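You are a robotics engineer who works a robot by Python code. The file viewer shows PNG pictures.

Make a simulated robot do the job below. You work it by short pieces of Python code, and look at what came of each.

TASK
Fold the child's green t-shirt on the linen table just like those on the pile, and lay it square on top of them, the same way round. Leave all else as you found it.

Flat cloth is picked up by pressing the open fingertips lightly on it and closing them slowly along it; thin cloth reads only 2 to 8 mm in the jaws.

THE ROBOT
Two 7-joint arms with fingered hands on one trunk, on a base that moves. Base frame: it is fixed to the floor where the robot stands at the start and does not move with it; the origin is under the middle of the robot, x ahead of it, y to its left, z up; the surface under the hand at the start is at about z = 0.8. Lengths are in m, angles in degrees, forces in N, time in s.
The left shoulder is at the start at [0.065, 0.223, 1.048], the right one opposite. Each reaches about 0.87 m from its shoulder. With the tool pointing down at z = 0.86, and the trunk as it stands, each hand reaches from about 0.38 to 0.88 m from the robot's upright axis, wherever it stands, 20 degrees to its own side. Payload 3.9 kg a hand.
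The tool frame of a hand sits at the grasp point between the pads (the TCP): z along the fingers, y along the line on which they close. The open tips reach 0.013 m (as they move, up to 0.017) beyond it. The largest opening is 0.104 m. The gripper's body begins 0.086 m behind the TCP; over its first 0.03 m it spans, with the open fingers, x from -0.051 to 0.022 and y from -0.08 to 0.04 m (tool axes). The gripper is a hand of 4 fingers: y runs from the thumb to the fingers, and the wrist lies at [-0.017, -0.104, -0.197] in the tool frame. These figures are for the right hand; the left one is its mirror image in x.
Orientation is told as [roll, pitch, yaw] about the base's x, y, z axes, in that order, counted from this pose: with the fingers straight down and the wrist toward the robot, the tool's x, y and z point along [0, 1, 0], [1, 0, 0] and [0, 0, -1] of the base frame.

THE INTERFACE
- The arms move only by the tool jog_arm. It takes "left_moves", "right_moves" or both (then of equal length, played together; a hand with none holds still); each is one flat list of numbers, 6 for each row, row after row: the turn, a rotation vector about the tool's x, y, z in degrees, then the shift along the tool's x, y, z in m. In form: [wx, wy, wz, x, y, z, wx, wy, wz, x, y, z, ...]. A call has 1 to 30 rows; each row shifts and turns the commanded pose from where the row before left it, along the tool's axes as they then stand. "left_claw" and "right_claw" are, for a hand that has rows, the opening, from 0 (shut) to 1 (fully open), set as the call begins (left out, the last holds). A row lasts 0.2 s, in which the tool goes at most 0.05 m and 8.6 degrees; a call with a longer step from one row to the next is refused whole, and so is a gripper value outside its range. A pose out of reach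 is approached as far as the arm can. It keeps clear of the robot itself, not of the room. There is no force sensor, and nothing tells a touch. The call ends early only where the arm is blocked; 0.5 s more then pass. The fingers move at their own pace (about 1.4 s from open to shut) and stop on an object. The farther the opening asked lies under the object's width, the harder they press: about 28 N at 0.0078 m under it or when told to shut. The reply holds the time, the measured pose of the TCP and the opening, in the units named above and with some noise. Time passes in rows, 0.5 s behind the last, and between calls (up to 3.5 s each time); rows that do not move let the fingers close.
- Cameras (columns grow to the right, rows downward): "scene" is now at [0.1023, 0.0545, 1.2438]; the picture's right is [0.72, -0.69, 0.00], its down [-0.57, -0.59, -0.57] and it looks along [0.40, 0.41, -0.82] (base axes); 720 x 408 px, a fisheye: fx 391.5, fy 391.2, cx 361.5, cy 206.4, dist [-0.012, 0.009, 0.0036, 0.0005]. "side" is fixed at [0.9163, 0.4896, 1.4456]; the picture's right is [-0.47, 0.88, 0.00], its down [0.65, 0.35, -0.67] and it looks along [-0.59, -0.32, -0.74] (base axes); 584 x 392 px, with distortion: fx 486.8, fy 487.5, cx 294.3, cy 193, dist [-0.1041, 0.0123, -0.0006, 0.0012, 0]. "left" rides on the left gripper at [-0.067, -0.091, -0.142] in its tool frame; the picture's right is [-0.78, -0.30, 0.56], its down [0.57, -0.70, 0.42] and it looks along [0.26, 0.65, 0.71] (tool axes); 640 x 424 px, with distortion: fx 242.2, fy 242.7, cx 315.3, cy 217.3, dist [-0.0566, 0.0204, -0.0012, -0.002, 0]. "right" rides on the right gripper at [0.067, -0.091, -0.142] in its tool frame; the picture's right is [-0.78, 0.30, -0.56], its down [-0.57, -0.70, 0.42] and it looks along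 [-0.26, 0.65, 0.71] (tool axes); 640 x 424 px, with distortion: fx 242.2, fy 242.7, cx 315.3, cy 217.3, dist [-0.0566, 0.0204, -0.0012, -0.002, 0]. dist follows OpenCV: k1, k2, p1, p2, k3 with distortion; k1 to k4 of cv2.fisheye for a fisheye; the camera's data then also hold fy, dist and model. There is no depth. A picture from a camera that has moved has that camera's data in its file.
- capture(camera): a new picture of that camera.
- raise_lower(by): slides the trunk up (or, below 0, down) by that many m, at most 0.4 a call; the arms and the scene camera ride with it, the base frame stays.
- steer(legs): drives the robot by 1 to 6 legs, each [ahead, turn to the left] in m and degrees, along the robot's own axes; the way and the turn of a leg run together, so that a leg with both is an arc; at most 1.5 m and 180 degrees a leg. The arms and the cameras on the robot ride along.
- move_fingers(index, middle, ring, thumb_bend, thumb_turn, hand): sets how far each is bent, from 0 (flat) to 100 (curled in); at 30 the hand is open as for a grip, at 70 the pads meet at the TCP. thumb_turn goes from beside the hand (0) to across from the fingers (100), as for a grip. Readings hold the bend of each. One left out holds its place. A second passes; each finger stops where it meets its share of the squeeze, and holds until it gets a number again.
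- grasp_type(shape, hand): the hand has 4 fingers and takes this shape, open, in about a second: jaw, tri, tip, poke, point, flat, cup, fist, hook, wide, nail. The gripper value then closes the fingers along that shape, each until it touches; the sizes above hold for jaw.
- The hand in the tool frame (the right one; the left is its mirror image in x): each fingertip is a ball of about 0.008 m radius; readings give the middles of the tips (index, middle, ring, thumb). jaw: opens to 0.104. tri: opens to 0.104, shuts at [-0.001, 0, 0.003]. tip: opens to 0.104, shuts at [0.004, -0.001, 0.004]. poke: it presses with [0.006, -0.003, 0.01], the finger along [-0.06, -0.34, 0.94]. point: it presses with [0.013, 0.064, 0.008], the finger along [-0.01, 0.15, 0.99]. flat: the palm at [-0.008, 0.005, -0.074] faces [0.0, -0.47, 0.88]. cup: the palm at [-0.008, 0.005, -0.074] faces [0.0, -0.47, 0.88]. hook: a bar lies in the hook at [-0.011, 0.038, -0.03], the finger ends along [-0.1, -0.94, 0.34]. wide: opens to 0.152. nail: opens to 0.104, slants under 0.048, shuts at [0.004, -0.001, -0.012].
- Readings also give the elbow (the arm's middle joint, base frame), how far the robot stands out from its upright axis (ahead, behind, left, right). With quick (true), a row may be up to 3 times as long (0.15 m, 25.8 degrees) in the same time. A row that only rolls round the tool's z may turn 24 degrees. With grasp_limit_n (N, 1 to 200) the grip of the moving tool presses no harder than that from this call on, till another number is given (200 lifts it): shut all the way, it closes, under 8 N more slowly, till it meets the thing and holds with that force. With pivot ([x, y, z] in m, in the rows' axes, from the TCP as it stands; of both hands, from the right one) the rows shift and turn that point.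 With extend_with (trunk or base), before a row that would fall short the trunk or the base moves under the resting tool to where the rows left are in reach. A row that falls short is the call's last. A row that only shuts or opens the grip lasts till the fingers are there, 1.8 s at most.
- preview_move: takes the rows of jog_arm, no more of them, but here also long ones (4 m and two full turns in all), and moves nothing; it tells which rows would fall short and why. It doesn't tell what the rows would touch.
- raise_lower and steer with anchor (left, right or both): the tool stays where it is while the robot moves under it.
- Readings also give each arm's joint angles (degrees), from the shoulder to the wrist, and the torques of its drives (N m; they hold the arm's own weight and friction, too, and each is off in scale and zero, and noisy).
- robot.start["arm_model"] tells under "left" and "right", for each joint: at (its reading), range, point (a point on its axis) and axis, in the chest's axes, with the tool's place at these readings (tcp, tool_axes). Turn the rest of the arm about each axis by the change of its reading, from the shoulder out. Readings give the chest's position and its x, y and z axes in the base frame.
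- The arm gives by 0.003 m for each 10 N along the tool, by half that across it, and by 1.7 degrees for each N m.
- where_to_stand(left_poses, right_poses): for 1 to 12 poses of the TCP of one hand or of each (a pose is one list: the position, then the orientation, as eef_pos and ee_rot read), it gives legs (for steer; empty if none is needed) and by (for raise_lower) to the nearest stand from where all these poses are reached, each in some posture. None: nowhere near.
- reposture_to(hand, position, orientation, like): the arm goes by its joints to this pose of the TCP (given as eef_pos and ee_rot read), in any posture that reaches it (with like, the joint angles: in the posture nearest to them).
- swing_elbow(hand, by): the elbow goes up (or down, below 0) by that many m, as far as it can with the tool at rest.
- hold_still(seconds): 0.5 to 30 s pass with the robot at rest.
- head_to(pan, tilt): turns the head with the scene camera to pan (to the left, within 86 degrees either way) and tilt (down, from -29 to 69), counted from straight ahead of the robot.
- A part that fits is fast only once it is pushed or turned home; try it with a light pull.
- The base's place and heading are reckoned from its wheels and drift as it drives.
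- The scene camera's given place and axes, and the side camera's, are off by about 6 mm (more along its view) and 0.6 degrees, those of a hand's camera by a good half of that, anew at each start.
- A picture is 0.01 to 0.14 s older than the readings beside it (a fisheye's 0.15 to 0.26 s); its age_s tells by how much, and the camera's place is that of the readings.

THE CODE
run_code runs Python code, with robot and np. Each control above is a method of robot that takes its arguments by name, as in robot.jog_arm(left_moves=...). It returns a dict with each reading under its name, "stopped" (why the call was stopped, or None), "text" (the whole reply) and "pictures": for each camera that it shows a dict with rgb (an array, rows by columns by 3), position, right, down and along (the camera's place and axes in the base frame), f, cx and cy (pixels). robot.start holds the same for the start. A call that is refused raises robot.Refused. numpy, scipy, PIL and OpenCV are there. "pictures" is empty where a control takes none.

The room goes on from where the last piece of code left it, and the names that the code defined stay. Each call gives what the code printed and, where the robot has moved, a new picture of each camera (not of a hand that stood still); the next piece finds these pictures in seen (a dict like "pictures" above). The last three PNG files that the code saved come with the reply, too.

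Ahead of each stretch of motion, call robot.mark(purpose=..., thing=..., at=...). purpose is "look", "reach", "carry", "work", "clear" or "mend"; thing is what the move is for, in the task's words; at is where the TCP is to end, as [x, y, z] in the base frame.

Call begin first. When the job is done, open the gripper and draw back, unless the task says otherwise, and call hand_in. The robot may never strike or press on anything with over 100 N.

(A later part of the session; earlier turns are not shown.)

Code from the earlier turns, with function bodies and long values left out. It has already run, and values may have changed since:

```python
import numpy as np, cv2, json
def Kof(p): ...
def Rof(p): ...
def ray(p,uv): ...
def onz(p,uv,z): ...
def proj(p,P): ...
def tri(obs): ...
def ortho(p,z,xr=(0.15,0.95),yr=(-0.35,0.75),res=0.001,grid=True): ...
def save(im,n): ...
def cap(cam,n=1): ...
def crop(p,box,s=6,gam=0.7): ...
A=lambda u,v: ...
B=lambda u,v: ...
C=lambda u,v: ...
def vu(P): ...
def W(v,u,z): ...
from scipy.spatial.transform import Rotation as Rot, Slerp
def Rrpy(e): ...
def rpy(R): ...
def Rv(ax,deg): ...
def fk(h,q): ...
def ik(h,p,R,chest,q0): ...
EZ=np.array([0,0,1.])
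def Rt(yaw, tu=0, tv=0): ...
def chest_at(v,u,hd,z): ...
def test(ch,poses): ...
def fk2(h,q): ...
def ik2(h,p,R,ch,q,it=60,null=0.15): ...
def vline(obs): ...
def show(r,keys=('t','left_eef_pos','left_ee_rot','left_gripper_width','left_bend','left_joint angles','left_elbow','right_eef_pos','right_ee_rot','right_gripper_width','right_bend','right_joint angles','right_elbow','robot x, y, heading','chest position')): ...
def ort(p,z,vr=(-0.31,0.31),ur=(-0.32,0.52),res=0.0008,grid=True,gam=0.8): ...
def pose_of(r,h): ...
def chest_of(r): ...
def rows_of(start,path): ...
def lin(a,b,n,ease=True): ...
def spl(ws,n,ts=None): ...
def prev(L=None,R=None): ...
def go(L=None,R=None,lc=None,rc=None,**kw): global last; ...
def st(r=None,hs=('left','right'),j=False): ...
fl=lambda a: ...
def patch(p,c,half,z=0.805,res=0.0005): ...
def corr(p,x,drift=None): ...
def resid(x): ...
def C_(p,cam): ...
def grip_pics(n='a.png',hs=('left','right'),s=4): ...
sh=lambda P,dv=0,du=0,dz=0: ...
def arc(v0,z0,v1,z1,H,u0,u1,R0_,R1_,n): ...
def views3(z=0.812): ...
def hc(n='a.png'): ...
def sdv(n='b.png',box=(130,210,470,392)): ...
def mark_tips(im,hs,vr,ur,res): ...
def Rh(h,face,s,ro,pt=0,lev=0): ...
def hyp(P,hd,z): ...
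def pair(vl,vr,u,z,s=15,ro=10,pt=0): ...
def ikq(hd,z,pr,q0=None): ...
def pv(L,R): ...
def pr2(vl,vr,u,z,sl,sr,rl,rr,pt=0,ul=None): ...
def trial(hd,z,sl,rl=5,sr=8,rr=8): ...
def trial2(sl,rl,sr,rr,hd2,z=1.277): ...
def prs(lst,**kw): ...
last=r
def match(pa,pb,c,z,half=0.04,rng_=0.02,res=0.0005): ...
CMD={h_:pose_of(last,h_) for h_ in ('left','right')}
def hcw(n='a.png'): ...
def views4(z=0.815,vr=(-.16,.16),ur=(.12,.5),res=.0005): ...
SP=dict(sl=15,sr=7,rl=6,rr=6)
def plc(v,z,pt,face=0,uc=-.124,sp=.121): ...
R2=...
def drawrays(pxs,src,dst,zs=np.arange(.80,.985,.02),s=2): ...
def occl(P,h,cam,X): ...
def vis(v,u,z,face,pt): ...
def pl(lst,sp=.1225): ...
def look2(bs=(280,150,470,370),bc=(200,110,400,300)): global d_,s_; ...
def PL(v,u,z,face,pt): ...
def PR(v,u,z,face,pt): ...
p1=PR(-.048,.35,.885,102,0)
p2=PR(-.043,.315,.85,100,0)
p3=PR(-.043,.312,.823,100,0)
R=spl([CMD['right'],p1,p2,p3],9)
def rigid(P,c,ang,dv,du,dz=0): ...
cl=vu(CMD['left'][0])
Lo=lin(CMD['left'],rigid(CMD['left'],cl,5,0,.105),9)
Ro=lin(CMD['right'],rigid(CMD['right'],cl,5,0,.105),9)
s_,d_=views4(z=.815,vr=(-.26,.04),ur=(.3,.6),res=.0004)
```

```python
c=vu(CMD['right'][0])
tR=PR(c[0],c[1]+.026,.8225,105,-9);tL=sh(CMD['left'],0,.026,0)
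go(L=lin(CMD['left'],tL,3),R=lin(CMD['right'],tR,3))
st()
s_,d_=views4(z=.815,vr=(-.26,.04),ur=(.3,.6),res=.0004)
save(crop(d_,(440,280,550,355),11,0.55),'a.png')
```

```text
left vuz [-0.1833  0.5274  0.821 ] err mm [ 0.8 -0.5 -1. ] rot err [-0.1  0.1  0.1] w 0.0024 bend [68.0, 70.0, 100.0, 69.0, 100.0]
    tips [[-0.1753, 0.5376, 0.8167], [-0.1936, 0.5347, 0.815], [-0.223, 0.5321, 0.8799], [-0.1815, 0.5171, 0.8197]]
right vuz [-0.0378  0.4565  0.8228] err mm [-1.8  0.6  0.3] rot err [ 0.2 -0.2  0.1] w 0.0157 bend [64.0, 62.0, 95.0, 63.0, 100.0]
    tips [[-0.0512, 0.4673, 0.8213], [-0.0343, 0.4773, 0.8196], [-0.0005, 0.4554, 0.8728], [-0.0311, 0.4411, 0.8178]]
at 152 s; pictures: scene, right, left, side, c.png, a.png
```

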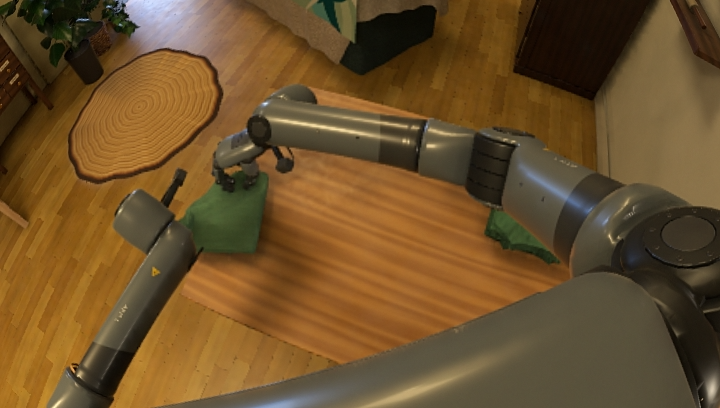

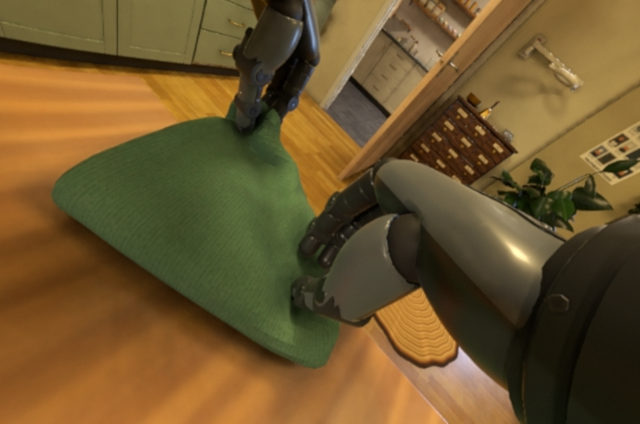

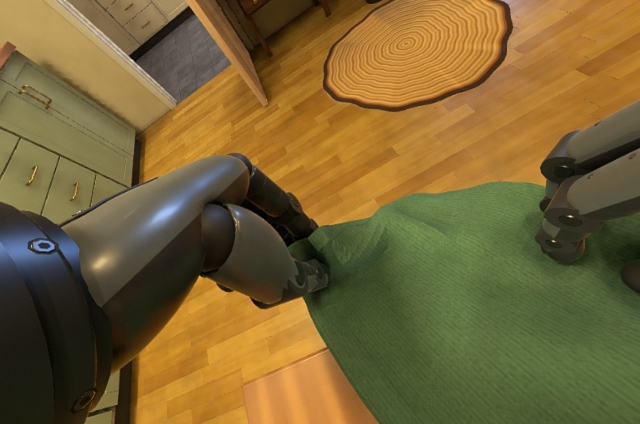

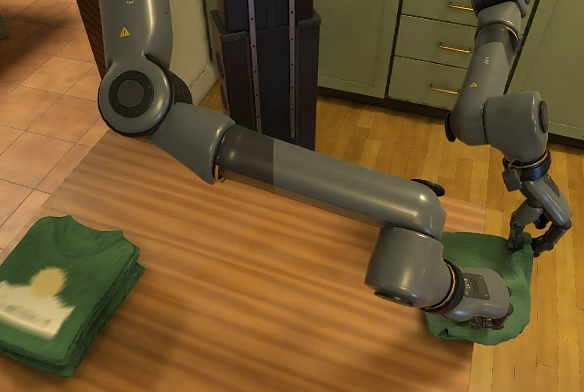

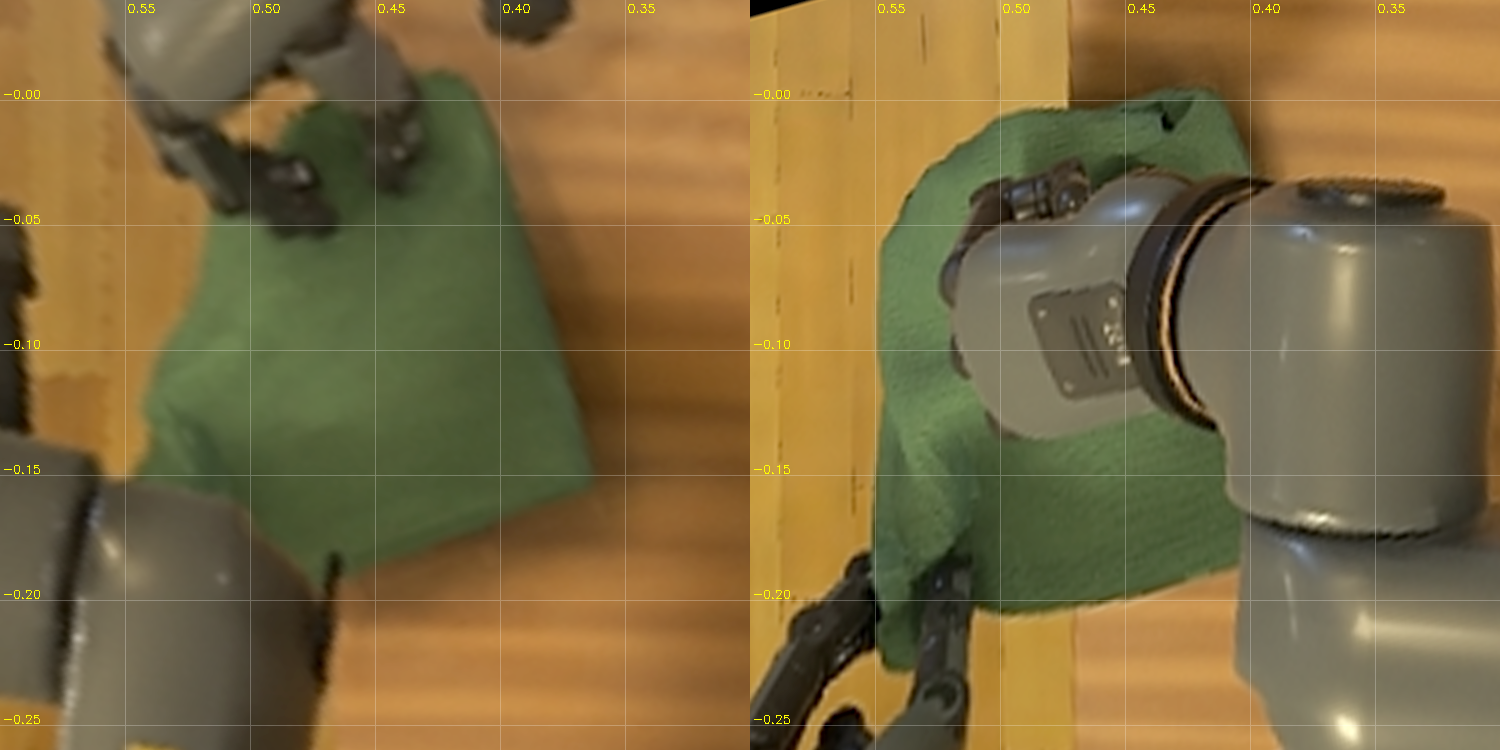

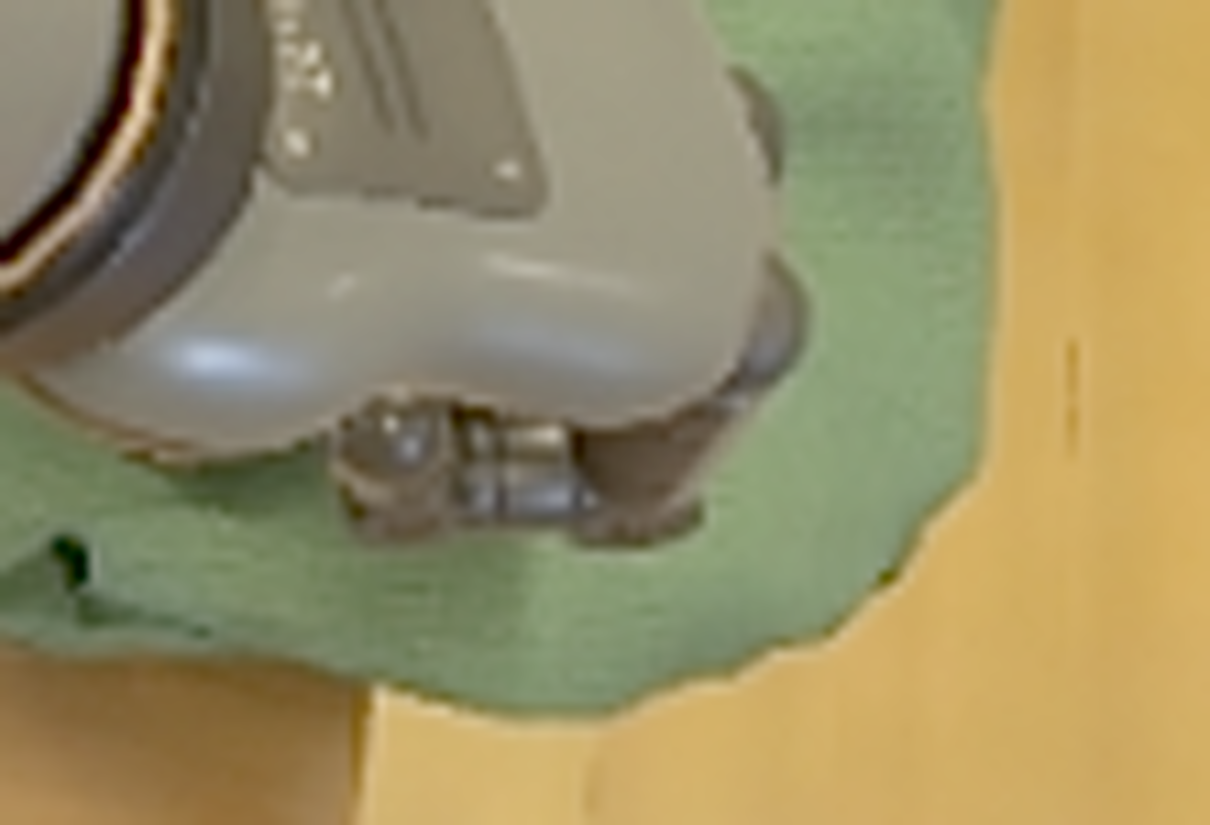

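```python
robot.mark(purpose='mend',thing="green t-shirt: draw it back over the table's edge to flatten the corners",at=fl(W(-.054,.364,.822)))
cl=vu(CMD['left'][0]);c=vu(CMD['right'][0])
r0=PR(c[0],c[1],.822,105,-3)
tL=rigid(CMD['left'],cl,-12,0,-.064);tR=rigid(r0,cl,-12,0,-.064)
go(L=lin(CMD['left'],tL,10),R=lin(CMD['right'],tR,10))
st()
s_,d_=views4(z=.815,vr=(-.26,.04),ur=(.26,.56),res=.0004)
save(crop(d_,(360,250,530,340),8,0.55),'a.png')
```

```text
left vuz [-0.1825  0.4646  0.823 ] err mm [1.4 0.9 1. ] rot err [ 0.2 -0.4  0.1] w 0.0024 bend [69.0, 70.0, 100.0, 69.0, 100.0]
    tips [[-0.1722, 0.4709, 0.8188], [-0.1916, 0.4724, 0.817], [-0.2197, 0.4778, 0.8825], [-0.1828, 0.4542, 0.8218]]
right vuz [-0.0556  0.3624  0.8231] err mm [-1.1 -0.2  1.1] rot err [-0.2 -0.1 -0. ] w 0.017 bend [64.0, 64.0, 95.0, 63.0, 100.0]
    tips [[-0.0672, 0.3767, 0.821], [-0.0485, 0.3804, 0.8193], [-0.0194, 0.3585, 0.8738], [-0.0521, 0.3455, 0.8198]]
at 156 s; pictures: scene, right, left, side, c.png, a.png
```

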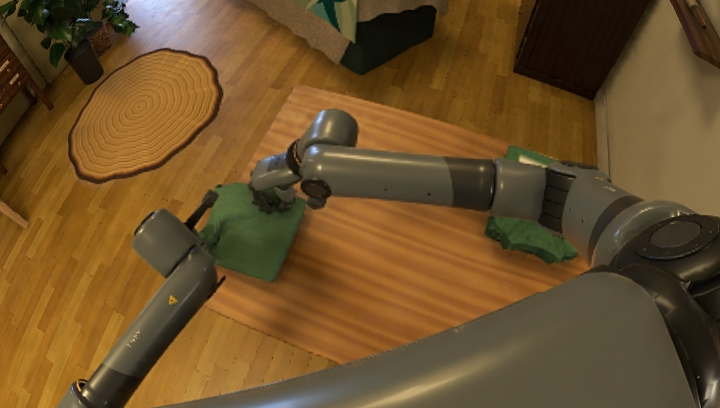

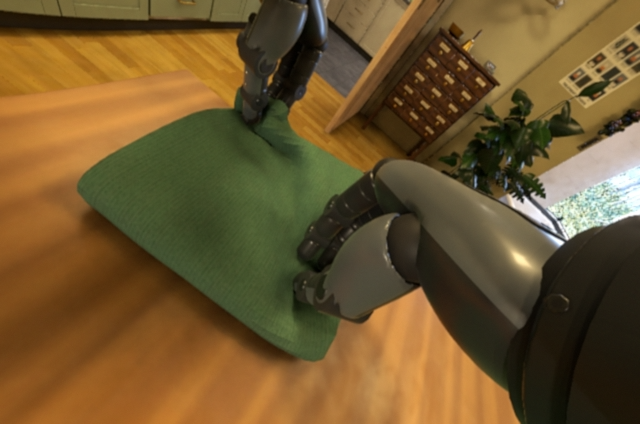

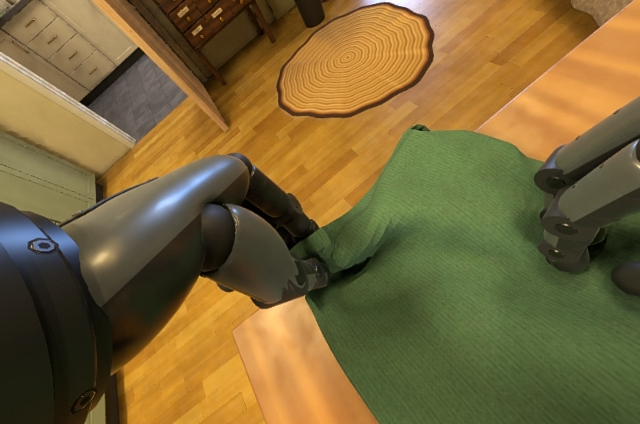

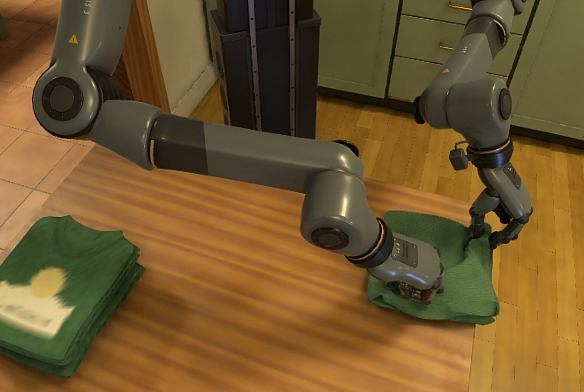

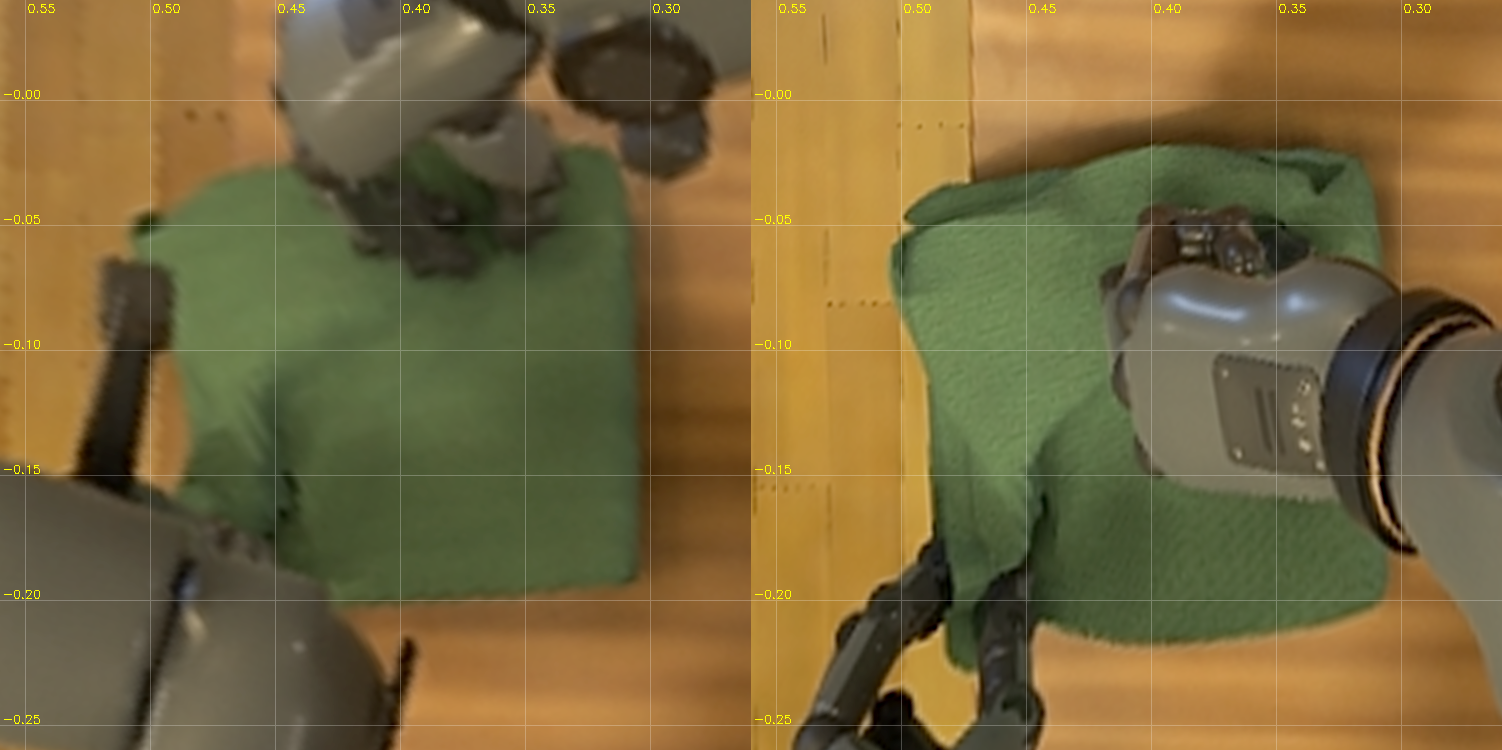

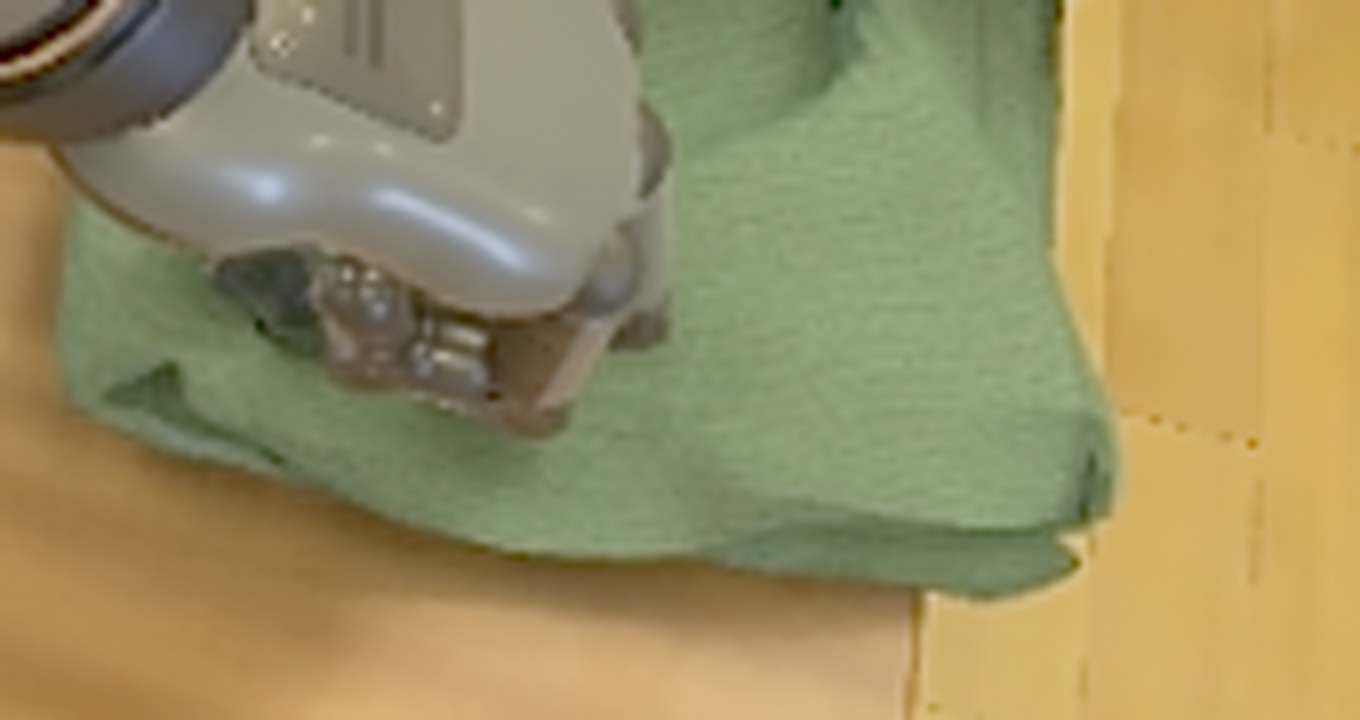

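```python
l_=C_(cap('left',3),'left');r_=C_(cap('right',3),'right')
save(crop(l_,(370,100,520,200),8,.6),'b.png')
save(crop(s_,(195,170,255,220),14,.6),'c.png')
X,e=tri([(l_,(426,129)),(d_,(494.5,320.5))]);print('neck tip',vu(X),X[2],e)
X,e=tri([(l_,(409,131)),(d_,(498.5,313))]);print('hem corner',vu(X),X[2],e)
print('edge left cam',vu(onz(l_,(500,114),.8)[0]),vu(onz(l_,(240,345),.8)[0]),'side',vu(onz(d_,(474.3,330),.8)[0]),'right',vu(onz(r_,(208,89),.8)[0]))
def PRt(v,u,z,face,pt,tip=(-.002,.011,.004)):
    R=Rh('right',face,SP['sr'],SP['rr'],pt);return (W(v,u,z)-R@np.array(tip),R)
for pt in (20,25,30):
    print(pt);pv([CMD['left']]*24,lin(CMD['right'],PRt(-.06,.545,.86,85,pt),8)+lin(PRt(-.06,.545,.86,85,pt),PRt(-.06,.535,.765,85,pt),8)+lin(PRt(-.06,.535,.765,85,pt),PRt(-.06,.487,.765,85,pt),8))
```

```text
neck tip [-0.04394747  0.49728482] 0.8169847918288957 [array([-1.4, -0.9]), array([-1. ,  0.2])]
hem corner [-0.05582888  0.50216065] 0.8213246791184209 [array([-0.1, -0.1]), array([-0.1,  0. ])]
edge left cam [0.01177147 0.47153911] [-0.27699565  0.45911798] side [-0.03083265  0.47551363] right [-0.24872851  0.47338235]
20
    ['right hand would fall short: row 8, 10, 11, 12, 13, 14, 15, 16 (row 8: the arm is stretched; short by 0.011 m and 2.0 degrees; another posture of the arm reaches the last pose; with extend_with the robot looks for a place from which the rows are in reach)']
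25
    ['right hand would fall short: row 7, 8, 9, 10, 11, 12, 13, 14, 15, 16 (row 7: the arm is stretched; short by 0.009 m and 2.0 degrees; the last pose is in reach with the trunk moved by -0.05 m; with extend_with the robot looks for a place from which the rows are in reach)']
30
    ['right hand would fall short: row 7, 8, 9, 10, 11, 12, 13, 14, 15, 16 (row 7: the arm is stretched; short by 0.02 m and 4.0 degrees; the last pose is in reach with the trunk moved by -0.1 m; with extend_with the robot looks for a place from which the rows are in reach)']
at 156 s; pictures: scene, side, b.png, c.png
```

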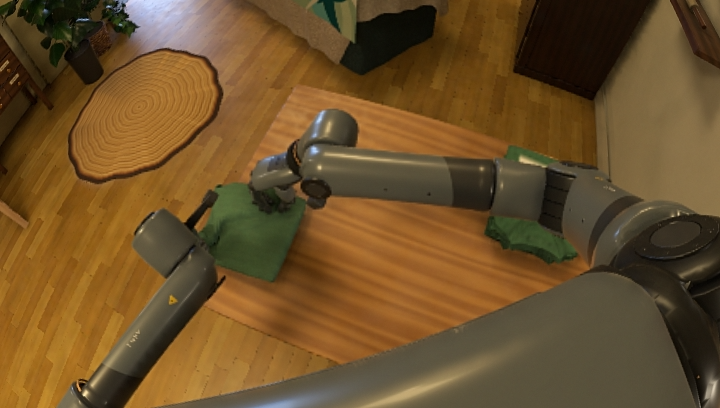

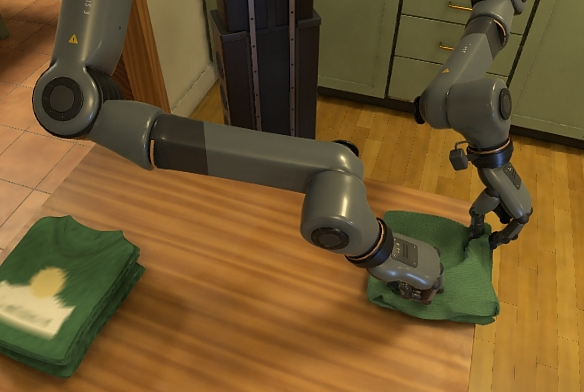

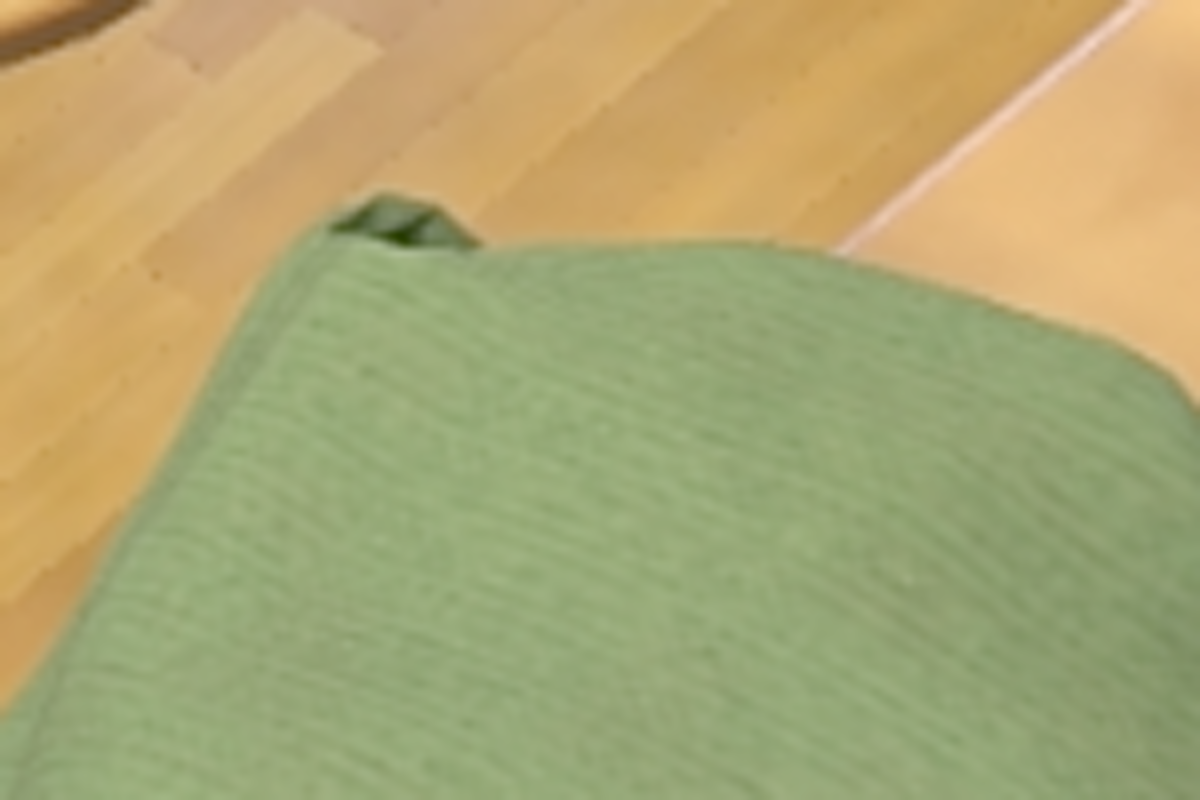

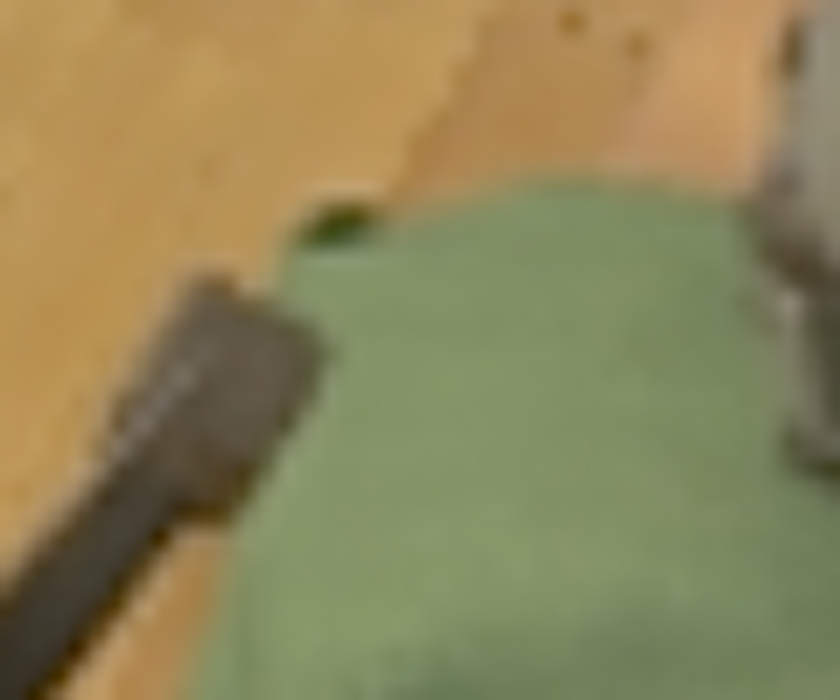

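```python
L0=sh(CMD['left'],0,.012,0);R0=sh(CMD['right'],0,.012,0)
hook=PRt(-.064,.4875,.788,95,25)
print(vu(hook[0]),hook[0][2])
def tipsat(P,T): 
    t=np.array(T)@P[1].T+P[0];return np.c_[vu(t),t[:,2]].round(4).tolist()
OPEN=[[0.012,0.059,0.003],[-0.011,0.06,0.004],[-0.03,-0.007,-0.055],[0,-0.06,0.001]];SHUT=[[0.007,0.008,0.004],[-0.011,0.008,0.004],[0,-0.009,0.003]]
print(tipsat(hook,OPEN),tipsat(hook,SHUT))
Rup=sh(R0,0,.008,.035)
c=vu(hook[0])
ws=[Rup,PR(c[0],.42,.875,95,8),PR(c[0],c[1]-.006,.865,95,22),sh(hook,0,0,.035),hook]
R1=lin(CMD['right'],R0,2)+lin(R0,Rup,2);L1=lin(CMD['left'],L0,2)+[L0]*2
R2=spl(ws,13)
pv(L1+[L0]*13,R1+R2)
print(tipsat(ws[1],OPEN),tipsat(ws[2],OPEN))
```

```text
Traceback (most recent call last):
  File "code94", line 2, in <module>
    hook=PRt(-.064,.4875,.788,95,25)
  File "code93", line 8, in PRt
    R=Rh('right',face,SP['sr'],SP['rr'],pt);return (W(v,u,z)-R@np.array(tip),R)
  File "code47", line 4, in Rh
    R=Rrpy([0,0,face+sg*s+TY])
  File "code5", line 5, in Rrpy
    def Rrpy(e): return Rot.from_euler('xyz',e,degrees=True).as_matrix()@R0
                        ~~~~~~~~~~~~~~~~~~~~~~~~~~~~~~~~~~~~~~~~~~~~~~~~^~~
ValueError: setting an array element with a sequence. The requested array has an inhomogeneous shape after 2 dimensions. The detected shape was (2, 3) + inhomogeneous part.
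at 156 s; pictures: none, as the robot has not moved
```

```python
R0=np.array([[0,1,0],[1,0,0],[0,0,-1.]])
import types
G=globals();used=set()
for k,f_ in list(G.items()):
    if isinstance(f_,types.FunctionType):
        for n in f_.__code__.co_names:
            if n in G and not isinstance(G[n],(types.FunctionType,types.ModuleType,type)): used.add(n)
print(sorted(used))
print(np.degrees(Rot.from_matrix(CMD['left'][1].T@pose_of(last,'left')[1]).as_rotvec()).round(1))
La=sh(CMD['left'],0,.012,0);Ra=sh(CMD['right'],0,.012,0)
hook=PRt(-.064,.4875,.788,95,25)
print(vu(hook[0]),hook[0][2])
def tipsat(P,T): 
    t=np.array(T)@P[1].T+P[0];return np.c_[vu(t),t[:,2]].round(4).tolist()
OPEN=[[0.012,0.059,0.003],[-0.011,0.06,0.004],[-0.03,-0.007,-0.055],[0,-0.06,0.001]];SHUT=[[0.007,0.008,0.004],[-0.011,0.008,0.004],[0,-0.009,0.003]]
print(tipsat(hook,OPEN),tipsat(hook,SHUT))
Rup=sh(Ra,0,.008,.035)
c=vu(hook[0])
ws=[Rup,PR(c[0],.425,.875,95,8),PR(c[0],c[1]-.006,.865,95,21),sh(hook,0,0,.035),hook]
RA=lin(CMD['right'],Ra,2)+lin(Ra,Rup,2);LA=lin(CMD['left'],La,2)+[La]*2
RB=spl(ws,13)
pv(LA+[La]*13,RA+RB)
print(tipsat(ws[1],OPEN),tipsat(ws[2],OPEN))
```

```text
['AM', 'AR', 'CMD', 'CX', 'DR', 'EU', 'EV', 'EZ', 'HD', 'I3', 'O', 'R0', 'SP', 'T', 'TY', 'cams', 'ch', 'd_', 'eu', 'ev', 'keys', 'last', 'obs', 'qs', 'r_', 'rng', 'robot', 's_', 'sig', 'views', 'x']
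[ 0.2 -0.4  0.1]
[-0.06349452  0.4792135 ] 0.7964899006009144
[[-0.0872, 0.5283, 0.7708], [-0.065, 0.5323, 0.7661], [-0.0292, 0.5017, 0.8443], [-0.0516, 0.4256, 0.8208]] [[-0.0722, 0.4835, 0.7906], [-0.0546, 0.4862, 0.7879], [-0.0619, 0.4699, 0.7976]]
    ['right hand would fall short: row 15, 16, 17 (row 15: the arm is stretched; short by 0.009 m and 0.0 degrees; the last pose is in reach with the trunk moved by -0.05 m; with extend_with the robot looks for a place from which the rows are in reach)']
[[-0.0877, 0.4794, 0.8653], [-0.0656, 0.4846, 0.8615], [-0.0279, 0.4327, 0.9264], [-0.0512, 0.3667, 0.8823]] [[-0.0874, 0.524, 0.8429], [-0.0652, 0.5282, 0.8384], [-0.0289, 0.4923, 0.9141], [-0.0514, 0.4181, 0.8854]]
at 156 s; pictures: scene, side
```

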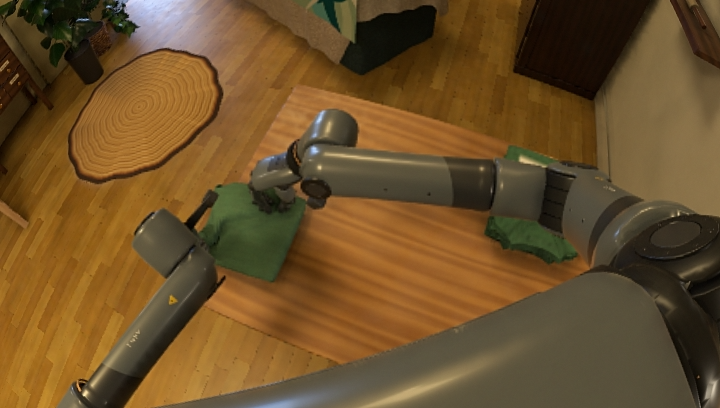

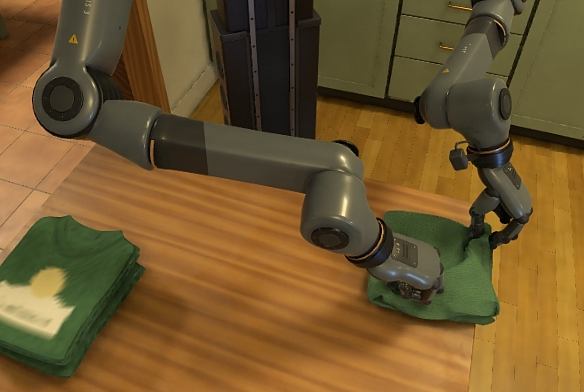

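```python
def trial(face,pt,zt=.789):
    hook=PRt(-.064,.488,zt,face,pt);c=vu(hook[0])
    ws=[Rup,PR(c[0],.425,.875,(face+93)/2,6),PR(c[0],c[1]-.006,.865,face,pt-4),sh(hook,0,0,.035),hook]
    return hook,spl(ws,13)
for face,pt in [(90,25),(90,22),(88,22),(90,20),(85,24)]:
    hook,RB=trial(face,pt);print(face,pt,tipsat(hook,OPEN),tipsat(hook,SHUT)[:2]);pv(LA+[La]*13,RA+RB)
```

```text
90 25 [[-0.0836, 0.5307, 0.7718], [-0.0611, 0.5327, 0.7671], [-0.028, 0.4991, 0.8453], [-0.057, 0.4253, 0.8218]] [[-0.0725, 0.4847, 0.7916], [-0.0548, 0.4859, 0.7889]]
    ['right hand would fall short: row 16, 17 (row 16: the arm is stretched; short by 0.006 m and 0.0 degrees; the last pose is in reach with the trunk moved by -0.05 m; with extend_with the robot looks for a place from which the rows are in reach)']
90 22 [[-0.0836, 0.5315, 0.7741], [-0.0611, 0.5338, 0.7695], [-0.028, 0.4962, 0.8458], [-0.057, 0.4237, 0.8184]] [[-0.0725, 0.4846, 0.7914], [-0.0548, 0.4859, 0.7888]]
    ['every row is in reach']
88 22 [[-0.082, 0.5322, 0.7741], [-0.0595, 0.5336, 0.7695], [-0.0278, 0.4949, 0.8458], [-0.0593, 0.4235, 0.8184]] [[-0.0726, 0.4849, 0.7914], [-0.0548, 0.4856, 0.7888]]
    ['every row is in reach']
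90 20 [[-0.0836, 0.532, 0.7756], [-0.0611, 0.5344, 0.7711], [-0.028, 0.4942, 0.8461], [-0.057, 0.4227, 0.8162]] [[-0.0725, 0.4845, 0.7913], [-0.0548, 0.4859, 0.7888]]
    ['every row is in reach']
85 24 [[-0.0797, 0.5325, 0.7726], [-0.0572, 0.5326, 0.7679], [-0.0273, 0.495, 0.8455], [-0.0626, 0.4244, 0.8207]] [[-0.0728, 0.4854, 0.7915], [-0.055, 0.4851, 0.7889]]
    ['every row is in reach']
at 156 s; pictures: scene, side
```

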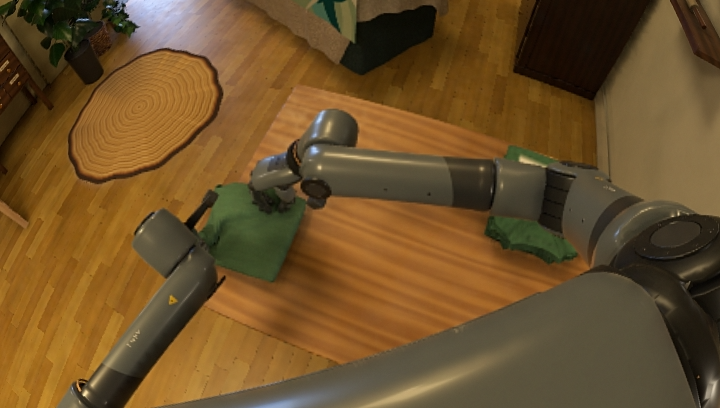

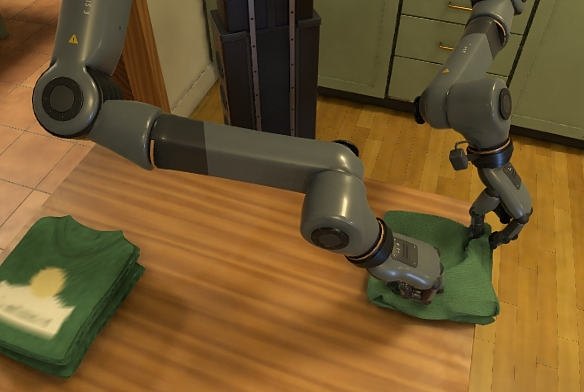

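```python
hook,RB=trial(88,22.5,.790)
robot.mark(purpose='mend',thing="green t-shirt: new grip with the right fingers under the far shoulder and hem",at=fl(hook[0]))
go(L=LA,R=RA)
go(R=RB[:9],rc=1.0)
st();hcw('a.png');d_=C_(cap('side',4),'side');l_=C_(cap('left',3),'left');r_=C_(cap('right',3),'right')
save(crop(d_,(400,230,570,345),8,0.55),'b.png')
save(np.hstack([ort(p_,.815,vr=(-.2,.0),ur=(.38,.58),res=.0004) for p_ in (l_,r_,d_)]),'c.png')
```

```text
left vuz [-0.1833  0.4772  0.8225] err mm [0.5 1.3 0.5] rot err [ 0.3 -0.3  0. ] w 0.0 bend [69.0, 70.0, 100.0, 69.0, 100.0]
    tips [[-0.1743, 0.4841, 0.8176], [-0.1925, 0.4848, 0.8149], [-0.2202, 0.4909, 0.8812], [-0.1853, 0.4658, 0.8209]]
right vuz [-0.0658  0.4802  0.8351] err mm [-1.4  0.7 -1.5] rot err [-0.  -0.1  0. ] w 0.1016 bend [31.0, 30.0, 95.0, 34.0, 98.0]
    tips [[-0.0829, 0.5328, 0.812], [-0.0602, 0.5337, 0.808], [-0.0293, 0.4953, 0.8834], [-0.0609, 0.4251, 0.8563]]
at 160 s; pictures: scene, right, left, side, a.png, b.png, c.png
```

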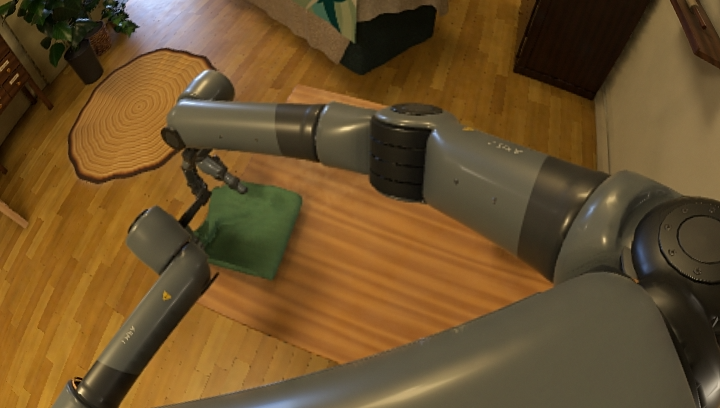

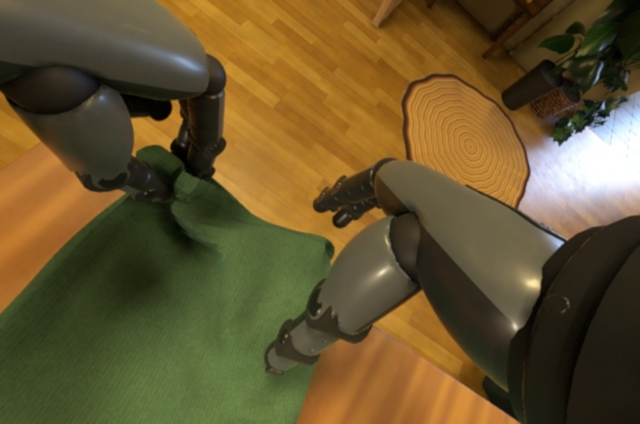

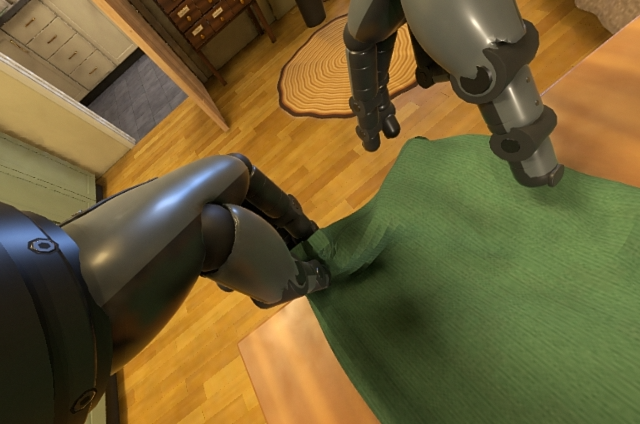

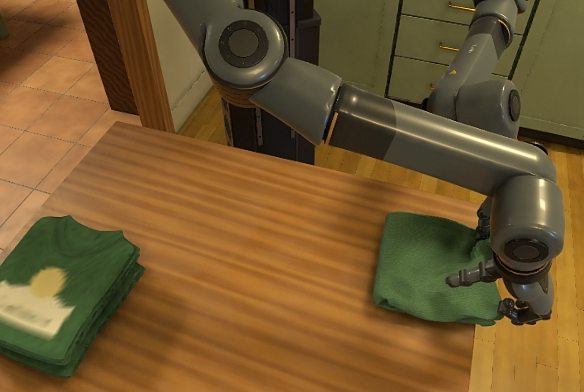

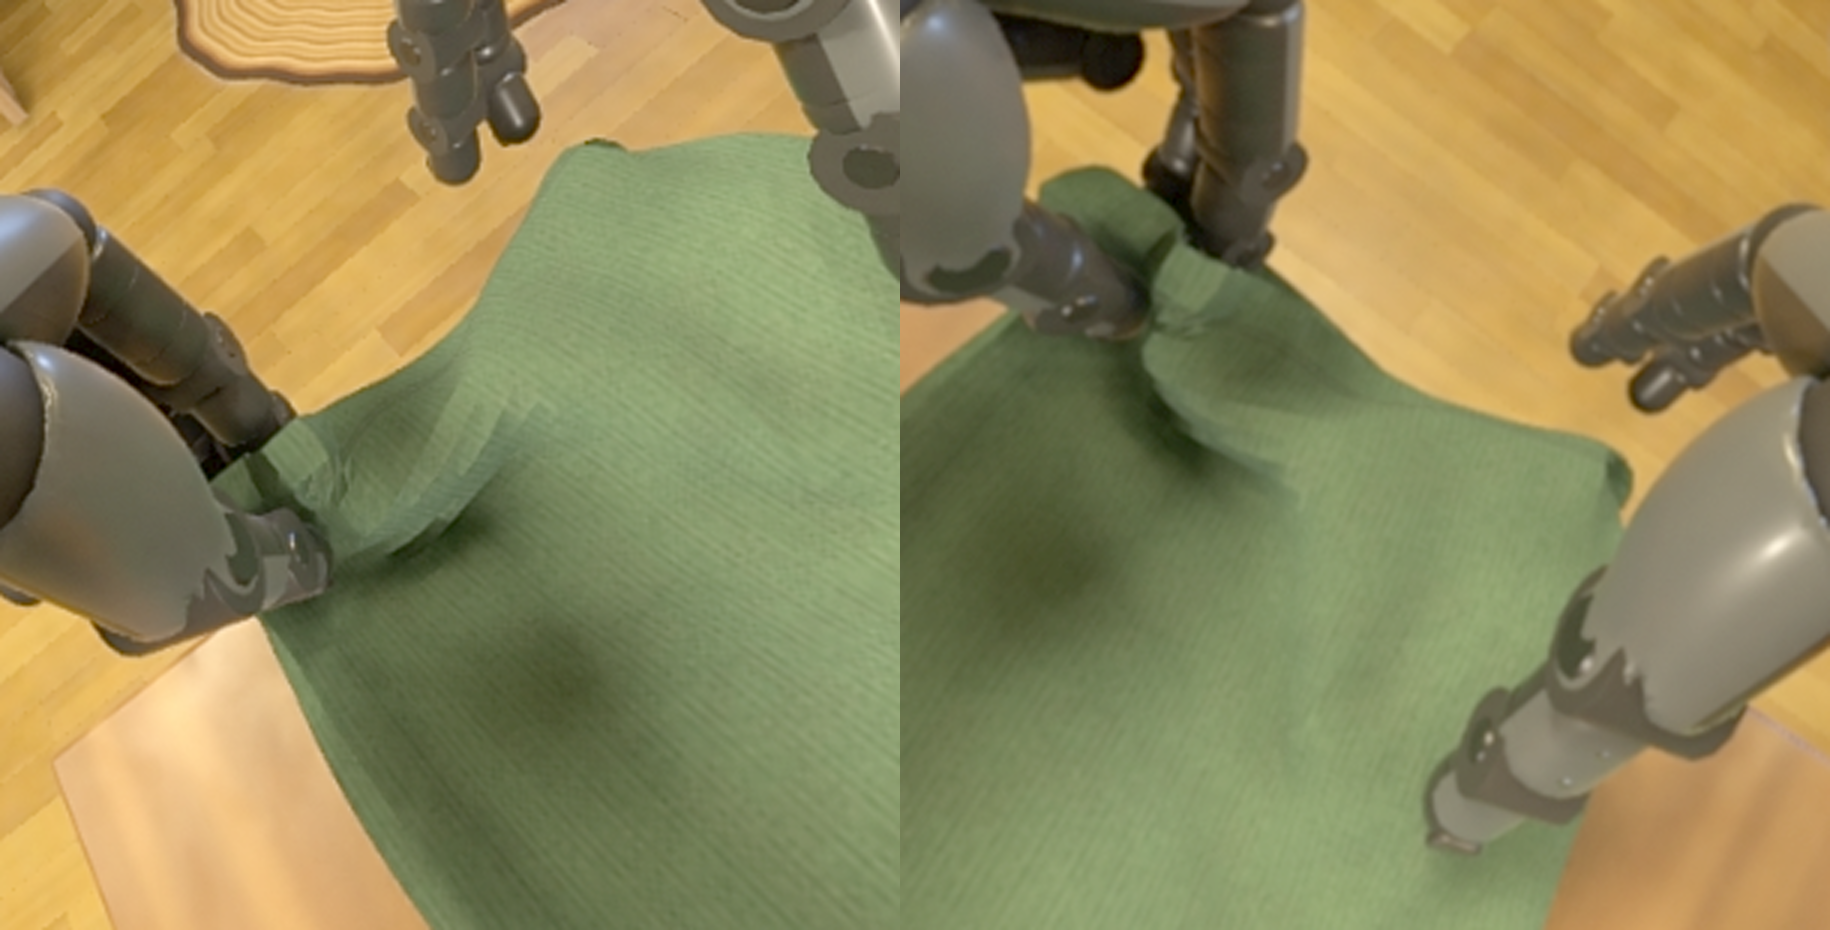

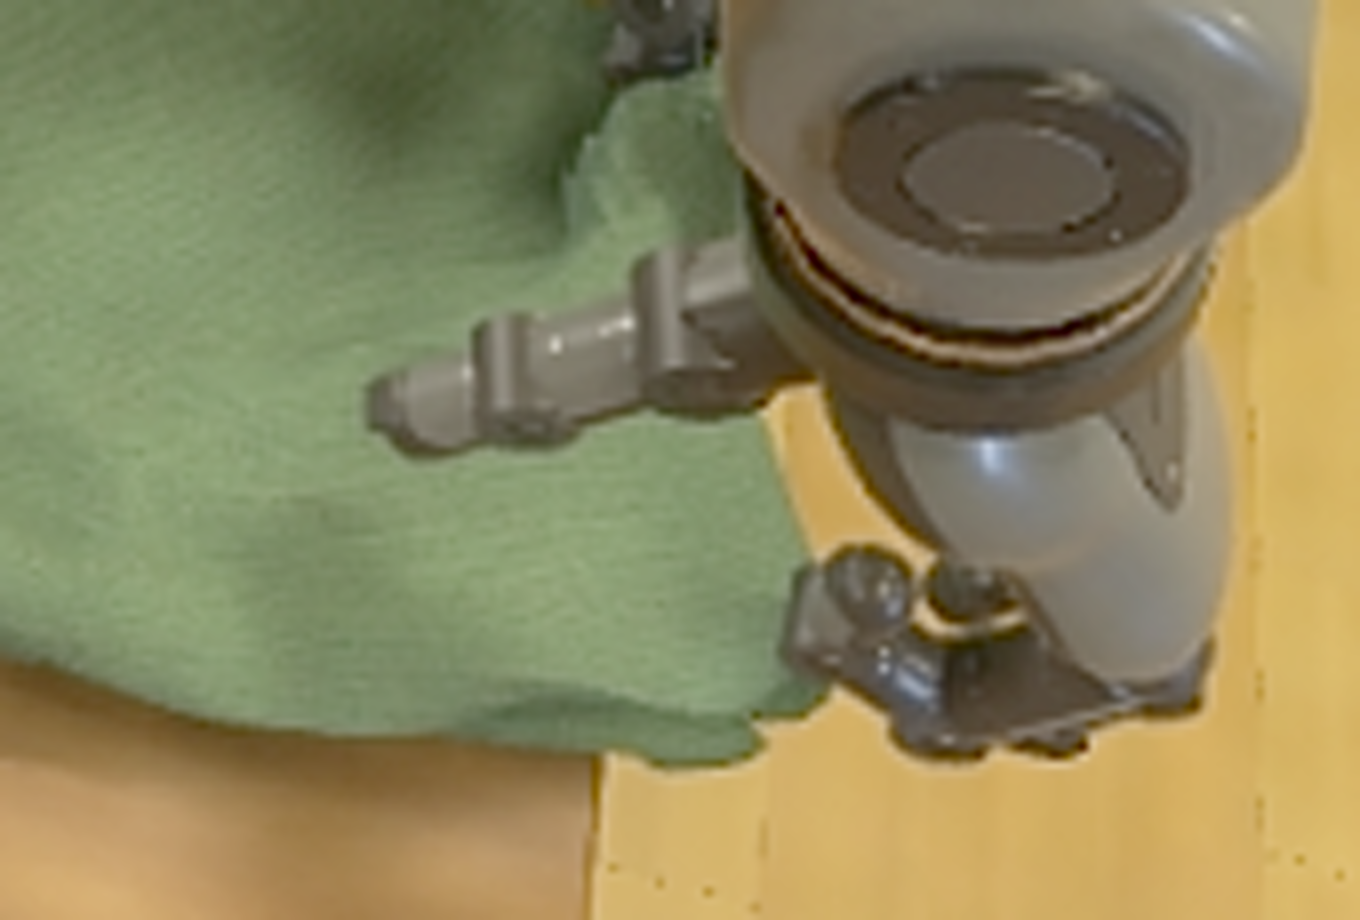

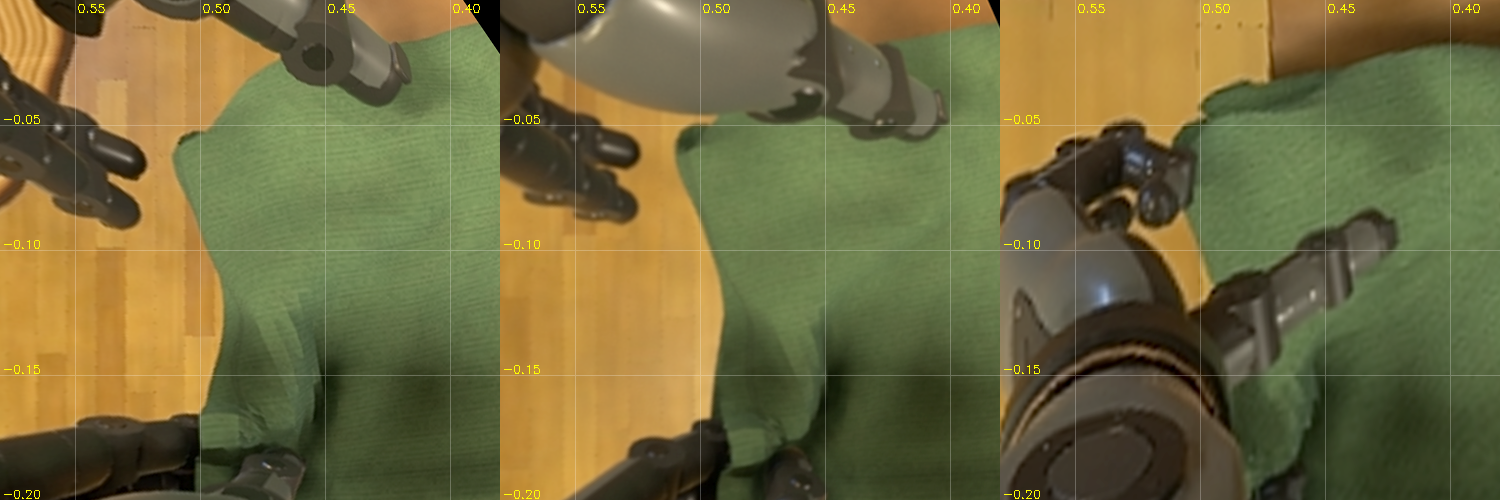

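```python
print(last['text'][:900])
save(crop(r_,(100,110,260,260),7,.55),'a.png');save(crop(l_,(260,190,400,320),8,.55),'b.png')
```

```text
t: 159.7
left_eef_pos: [0.3602, 0.5449, 0.8225]
left_ee_rot: [-8.9, 9.9, 89.1]
left_gripper_width: 0.0
left_shape: tri
left_bend: [69.0, 70.0, 100.0, 69.0, 100.0]
left_fingertips: [[-0.007, 0.0091, 0.0045], [0.0113, 0.007, 0.0048], [0.0291, -0.0034, -0.0643], [0.0005, -0.0112, 0.0035]]
left_joint angles: [1.7, 41.8, -43.2, 115.9, 2.5, -80.2, 98.7]
left_joint torques: [7.75, 2.96, 4.56, 7.18, -1.24, 0.21, -0.14]
left_elbow: [-0.0324, 0.4189, 1.0497]
right_eef_pos: [0.4757, 0.567, 0.8351]
right_ee_rot: [8.7, 21.9, 104.9]
right_gripper_width: 0.1016
right_shape: tri
right_bend: [31.0, 30.0, 95.0, 34.0, 98.0]
right_fingertips: [[0.0117, 0.0587, 0.0031], [-0.0114, 0.059, 0.0038], [-0.0299, -0.0073, -0.0543], [0.0003, -0.0592, 0.001]]
right_joint angles: [61.0, -1.4, -63.8, 46.5, 63.5, -64.3, 0.0]
right_joint torques: [18.87, -0.35, 4.82, 5.28, -0.64, 0.68, -0.07]
right_elbow: [0.5197, 0.2129,
at 160 s; pictures: a.png, b.png
```

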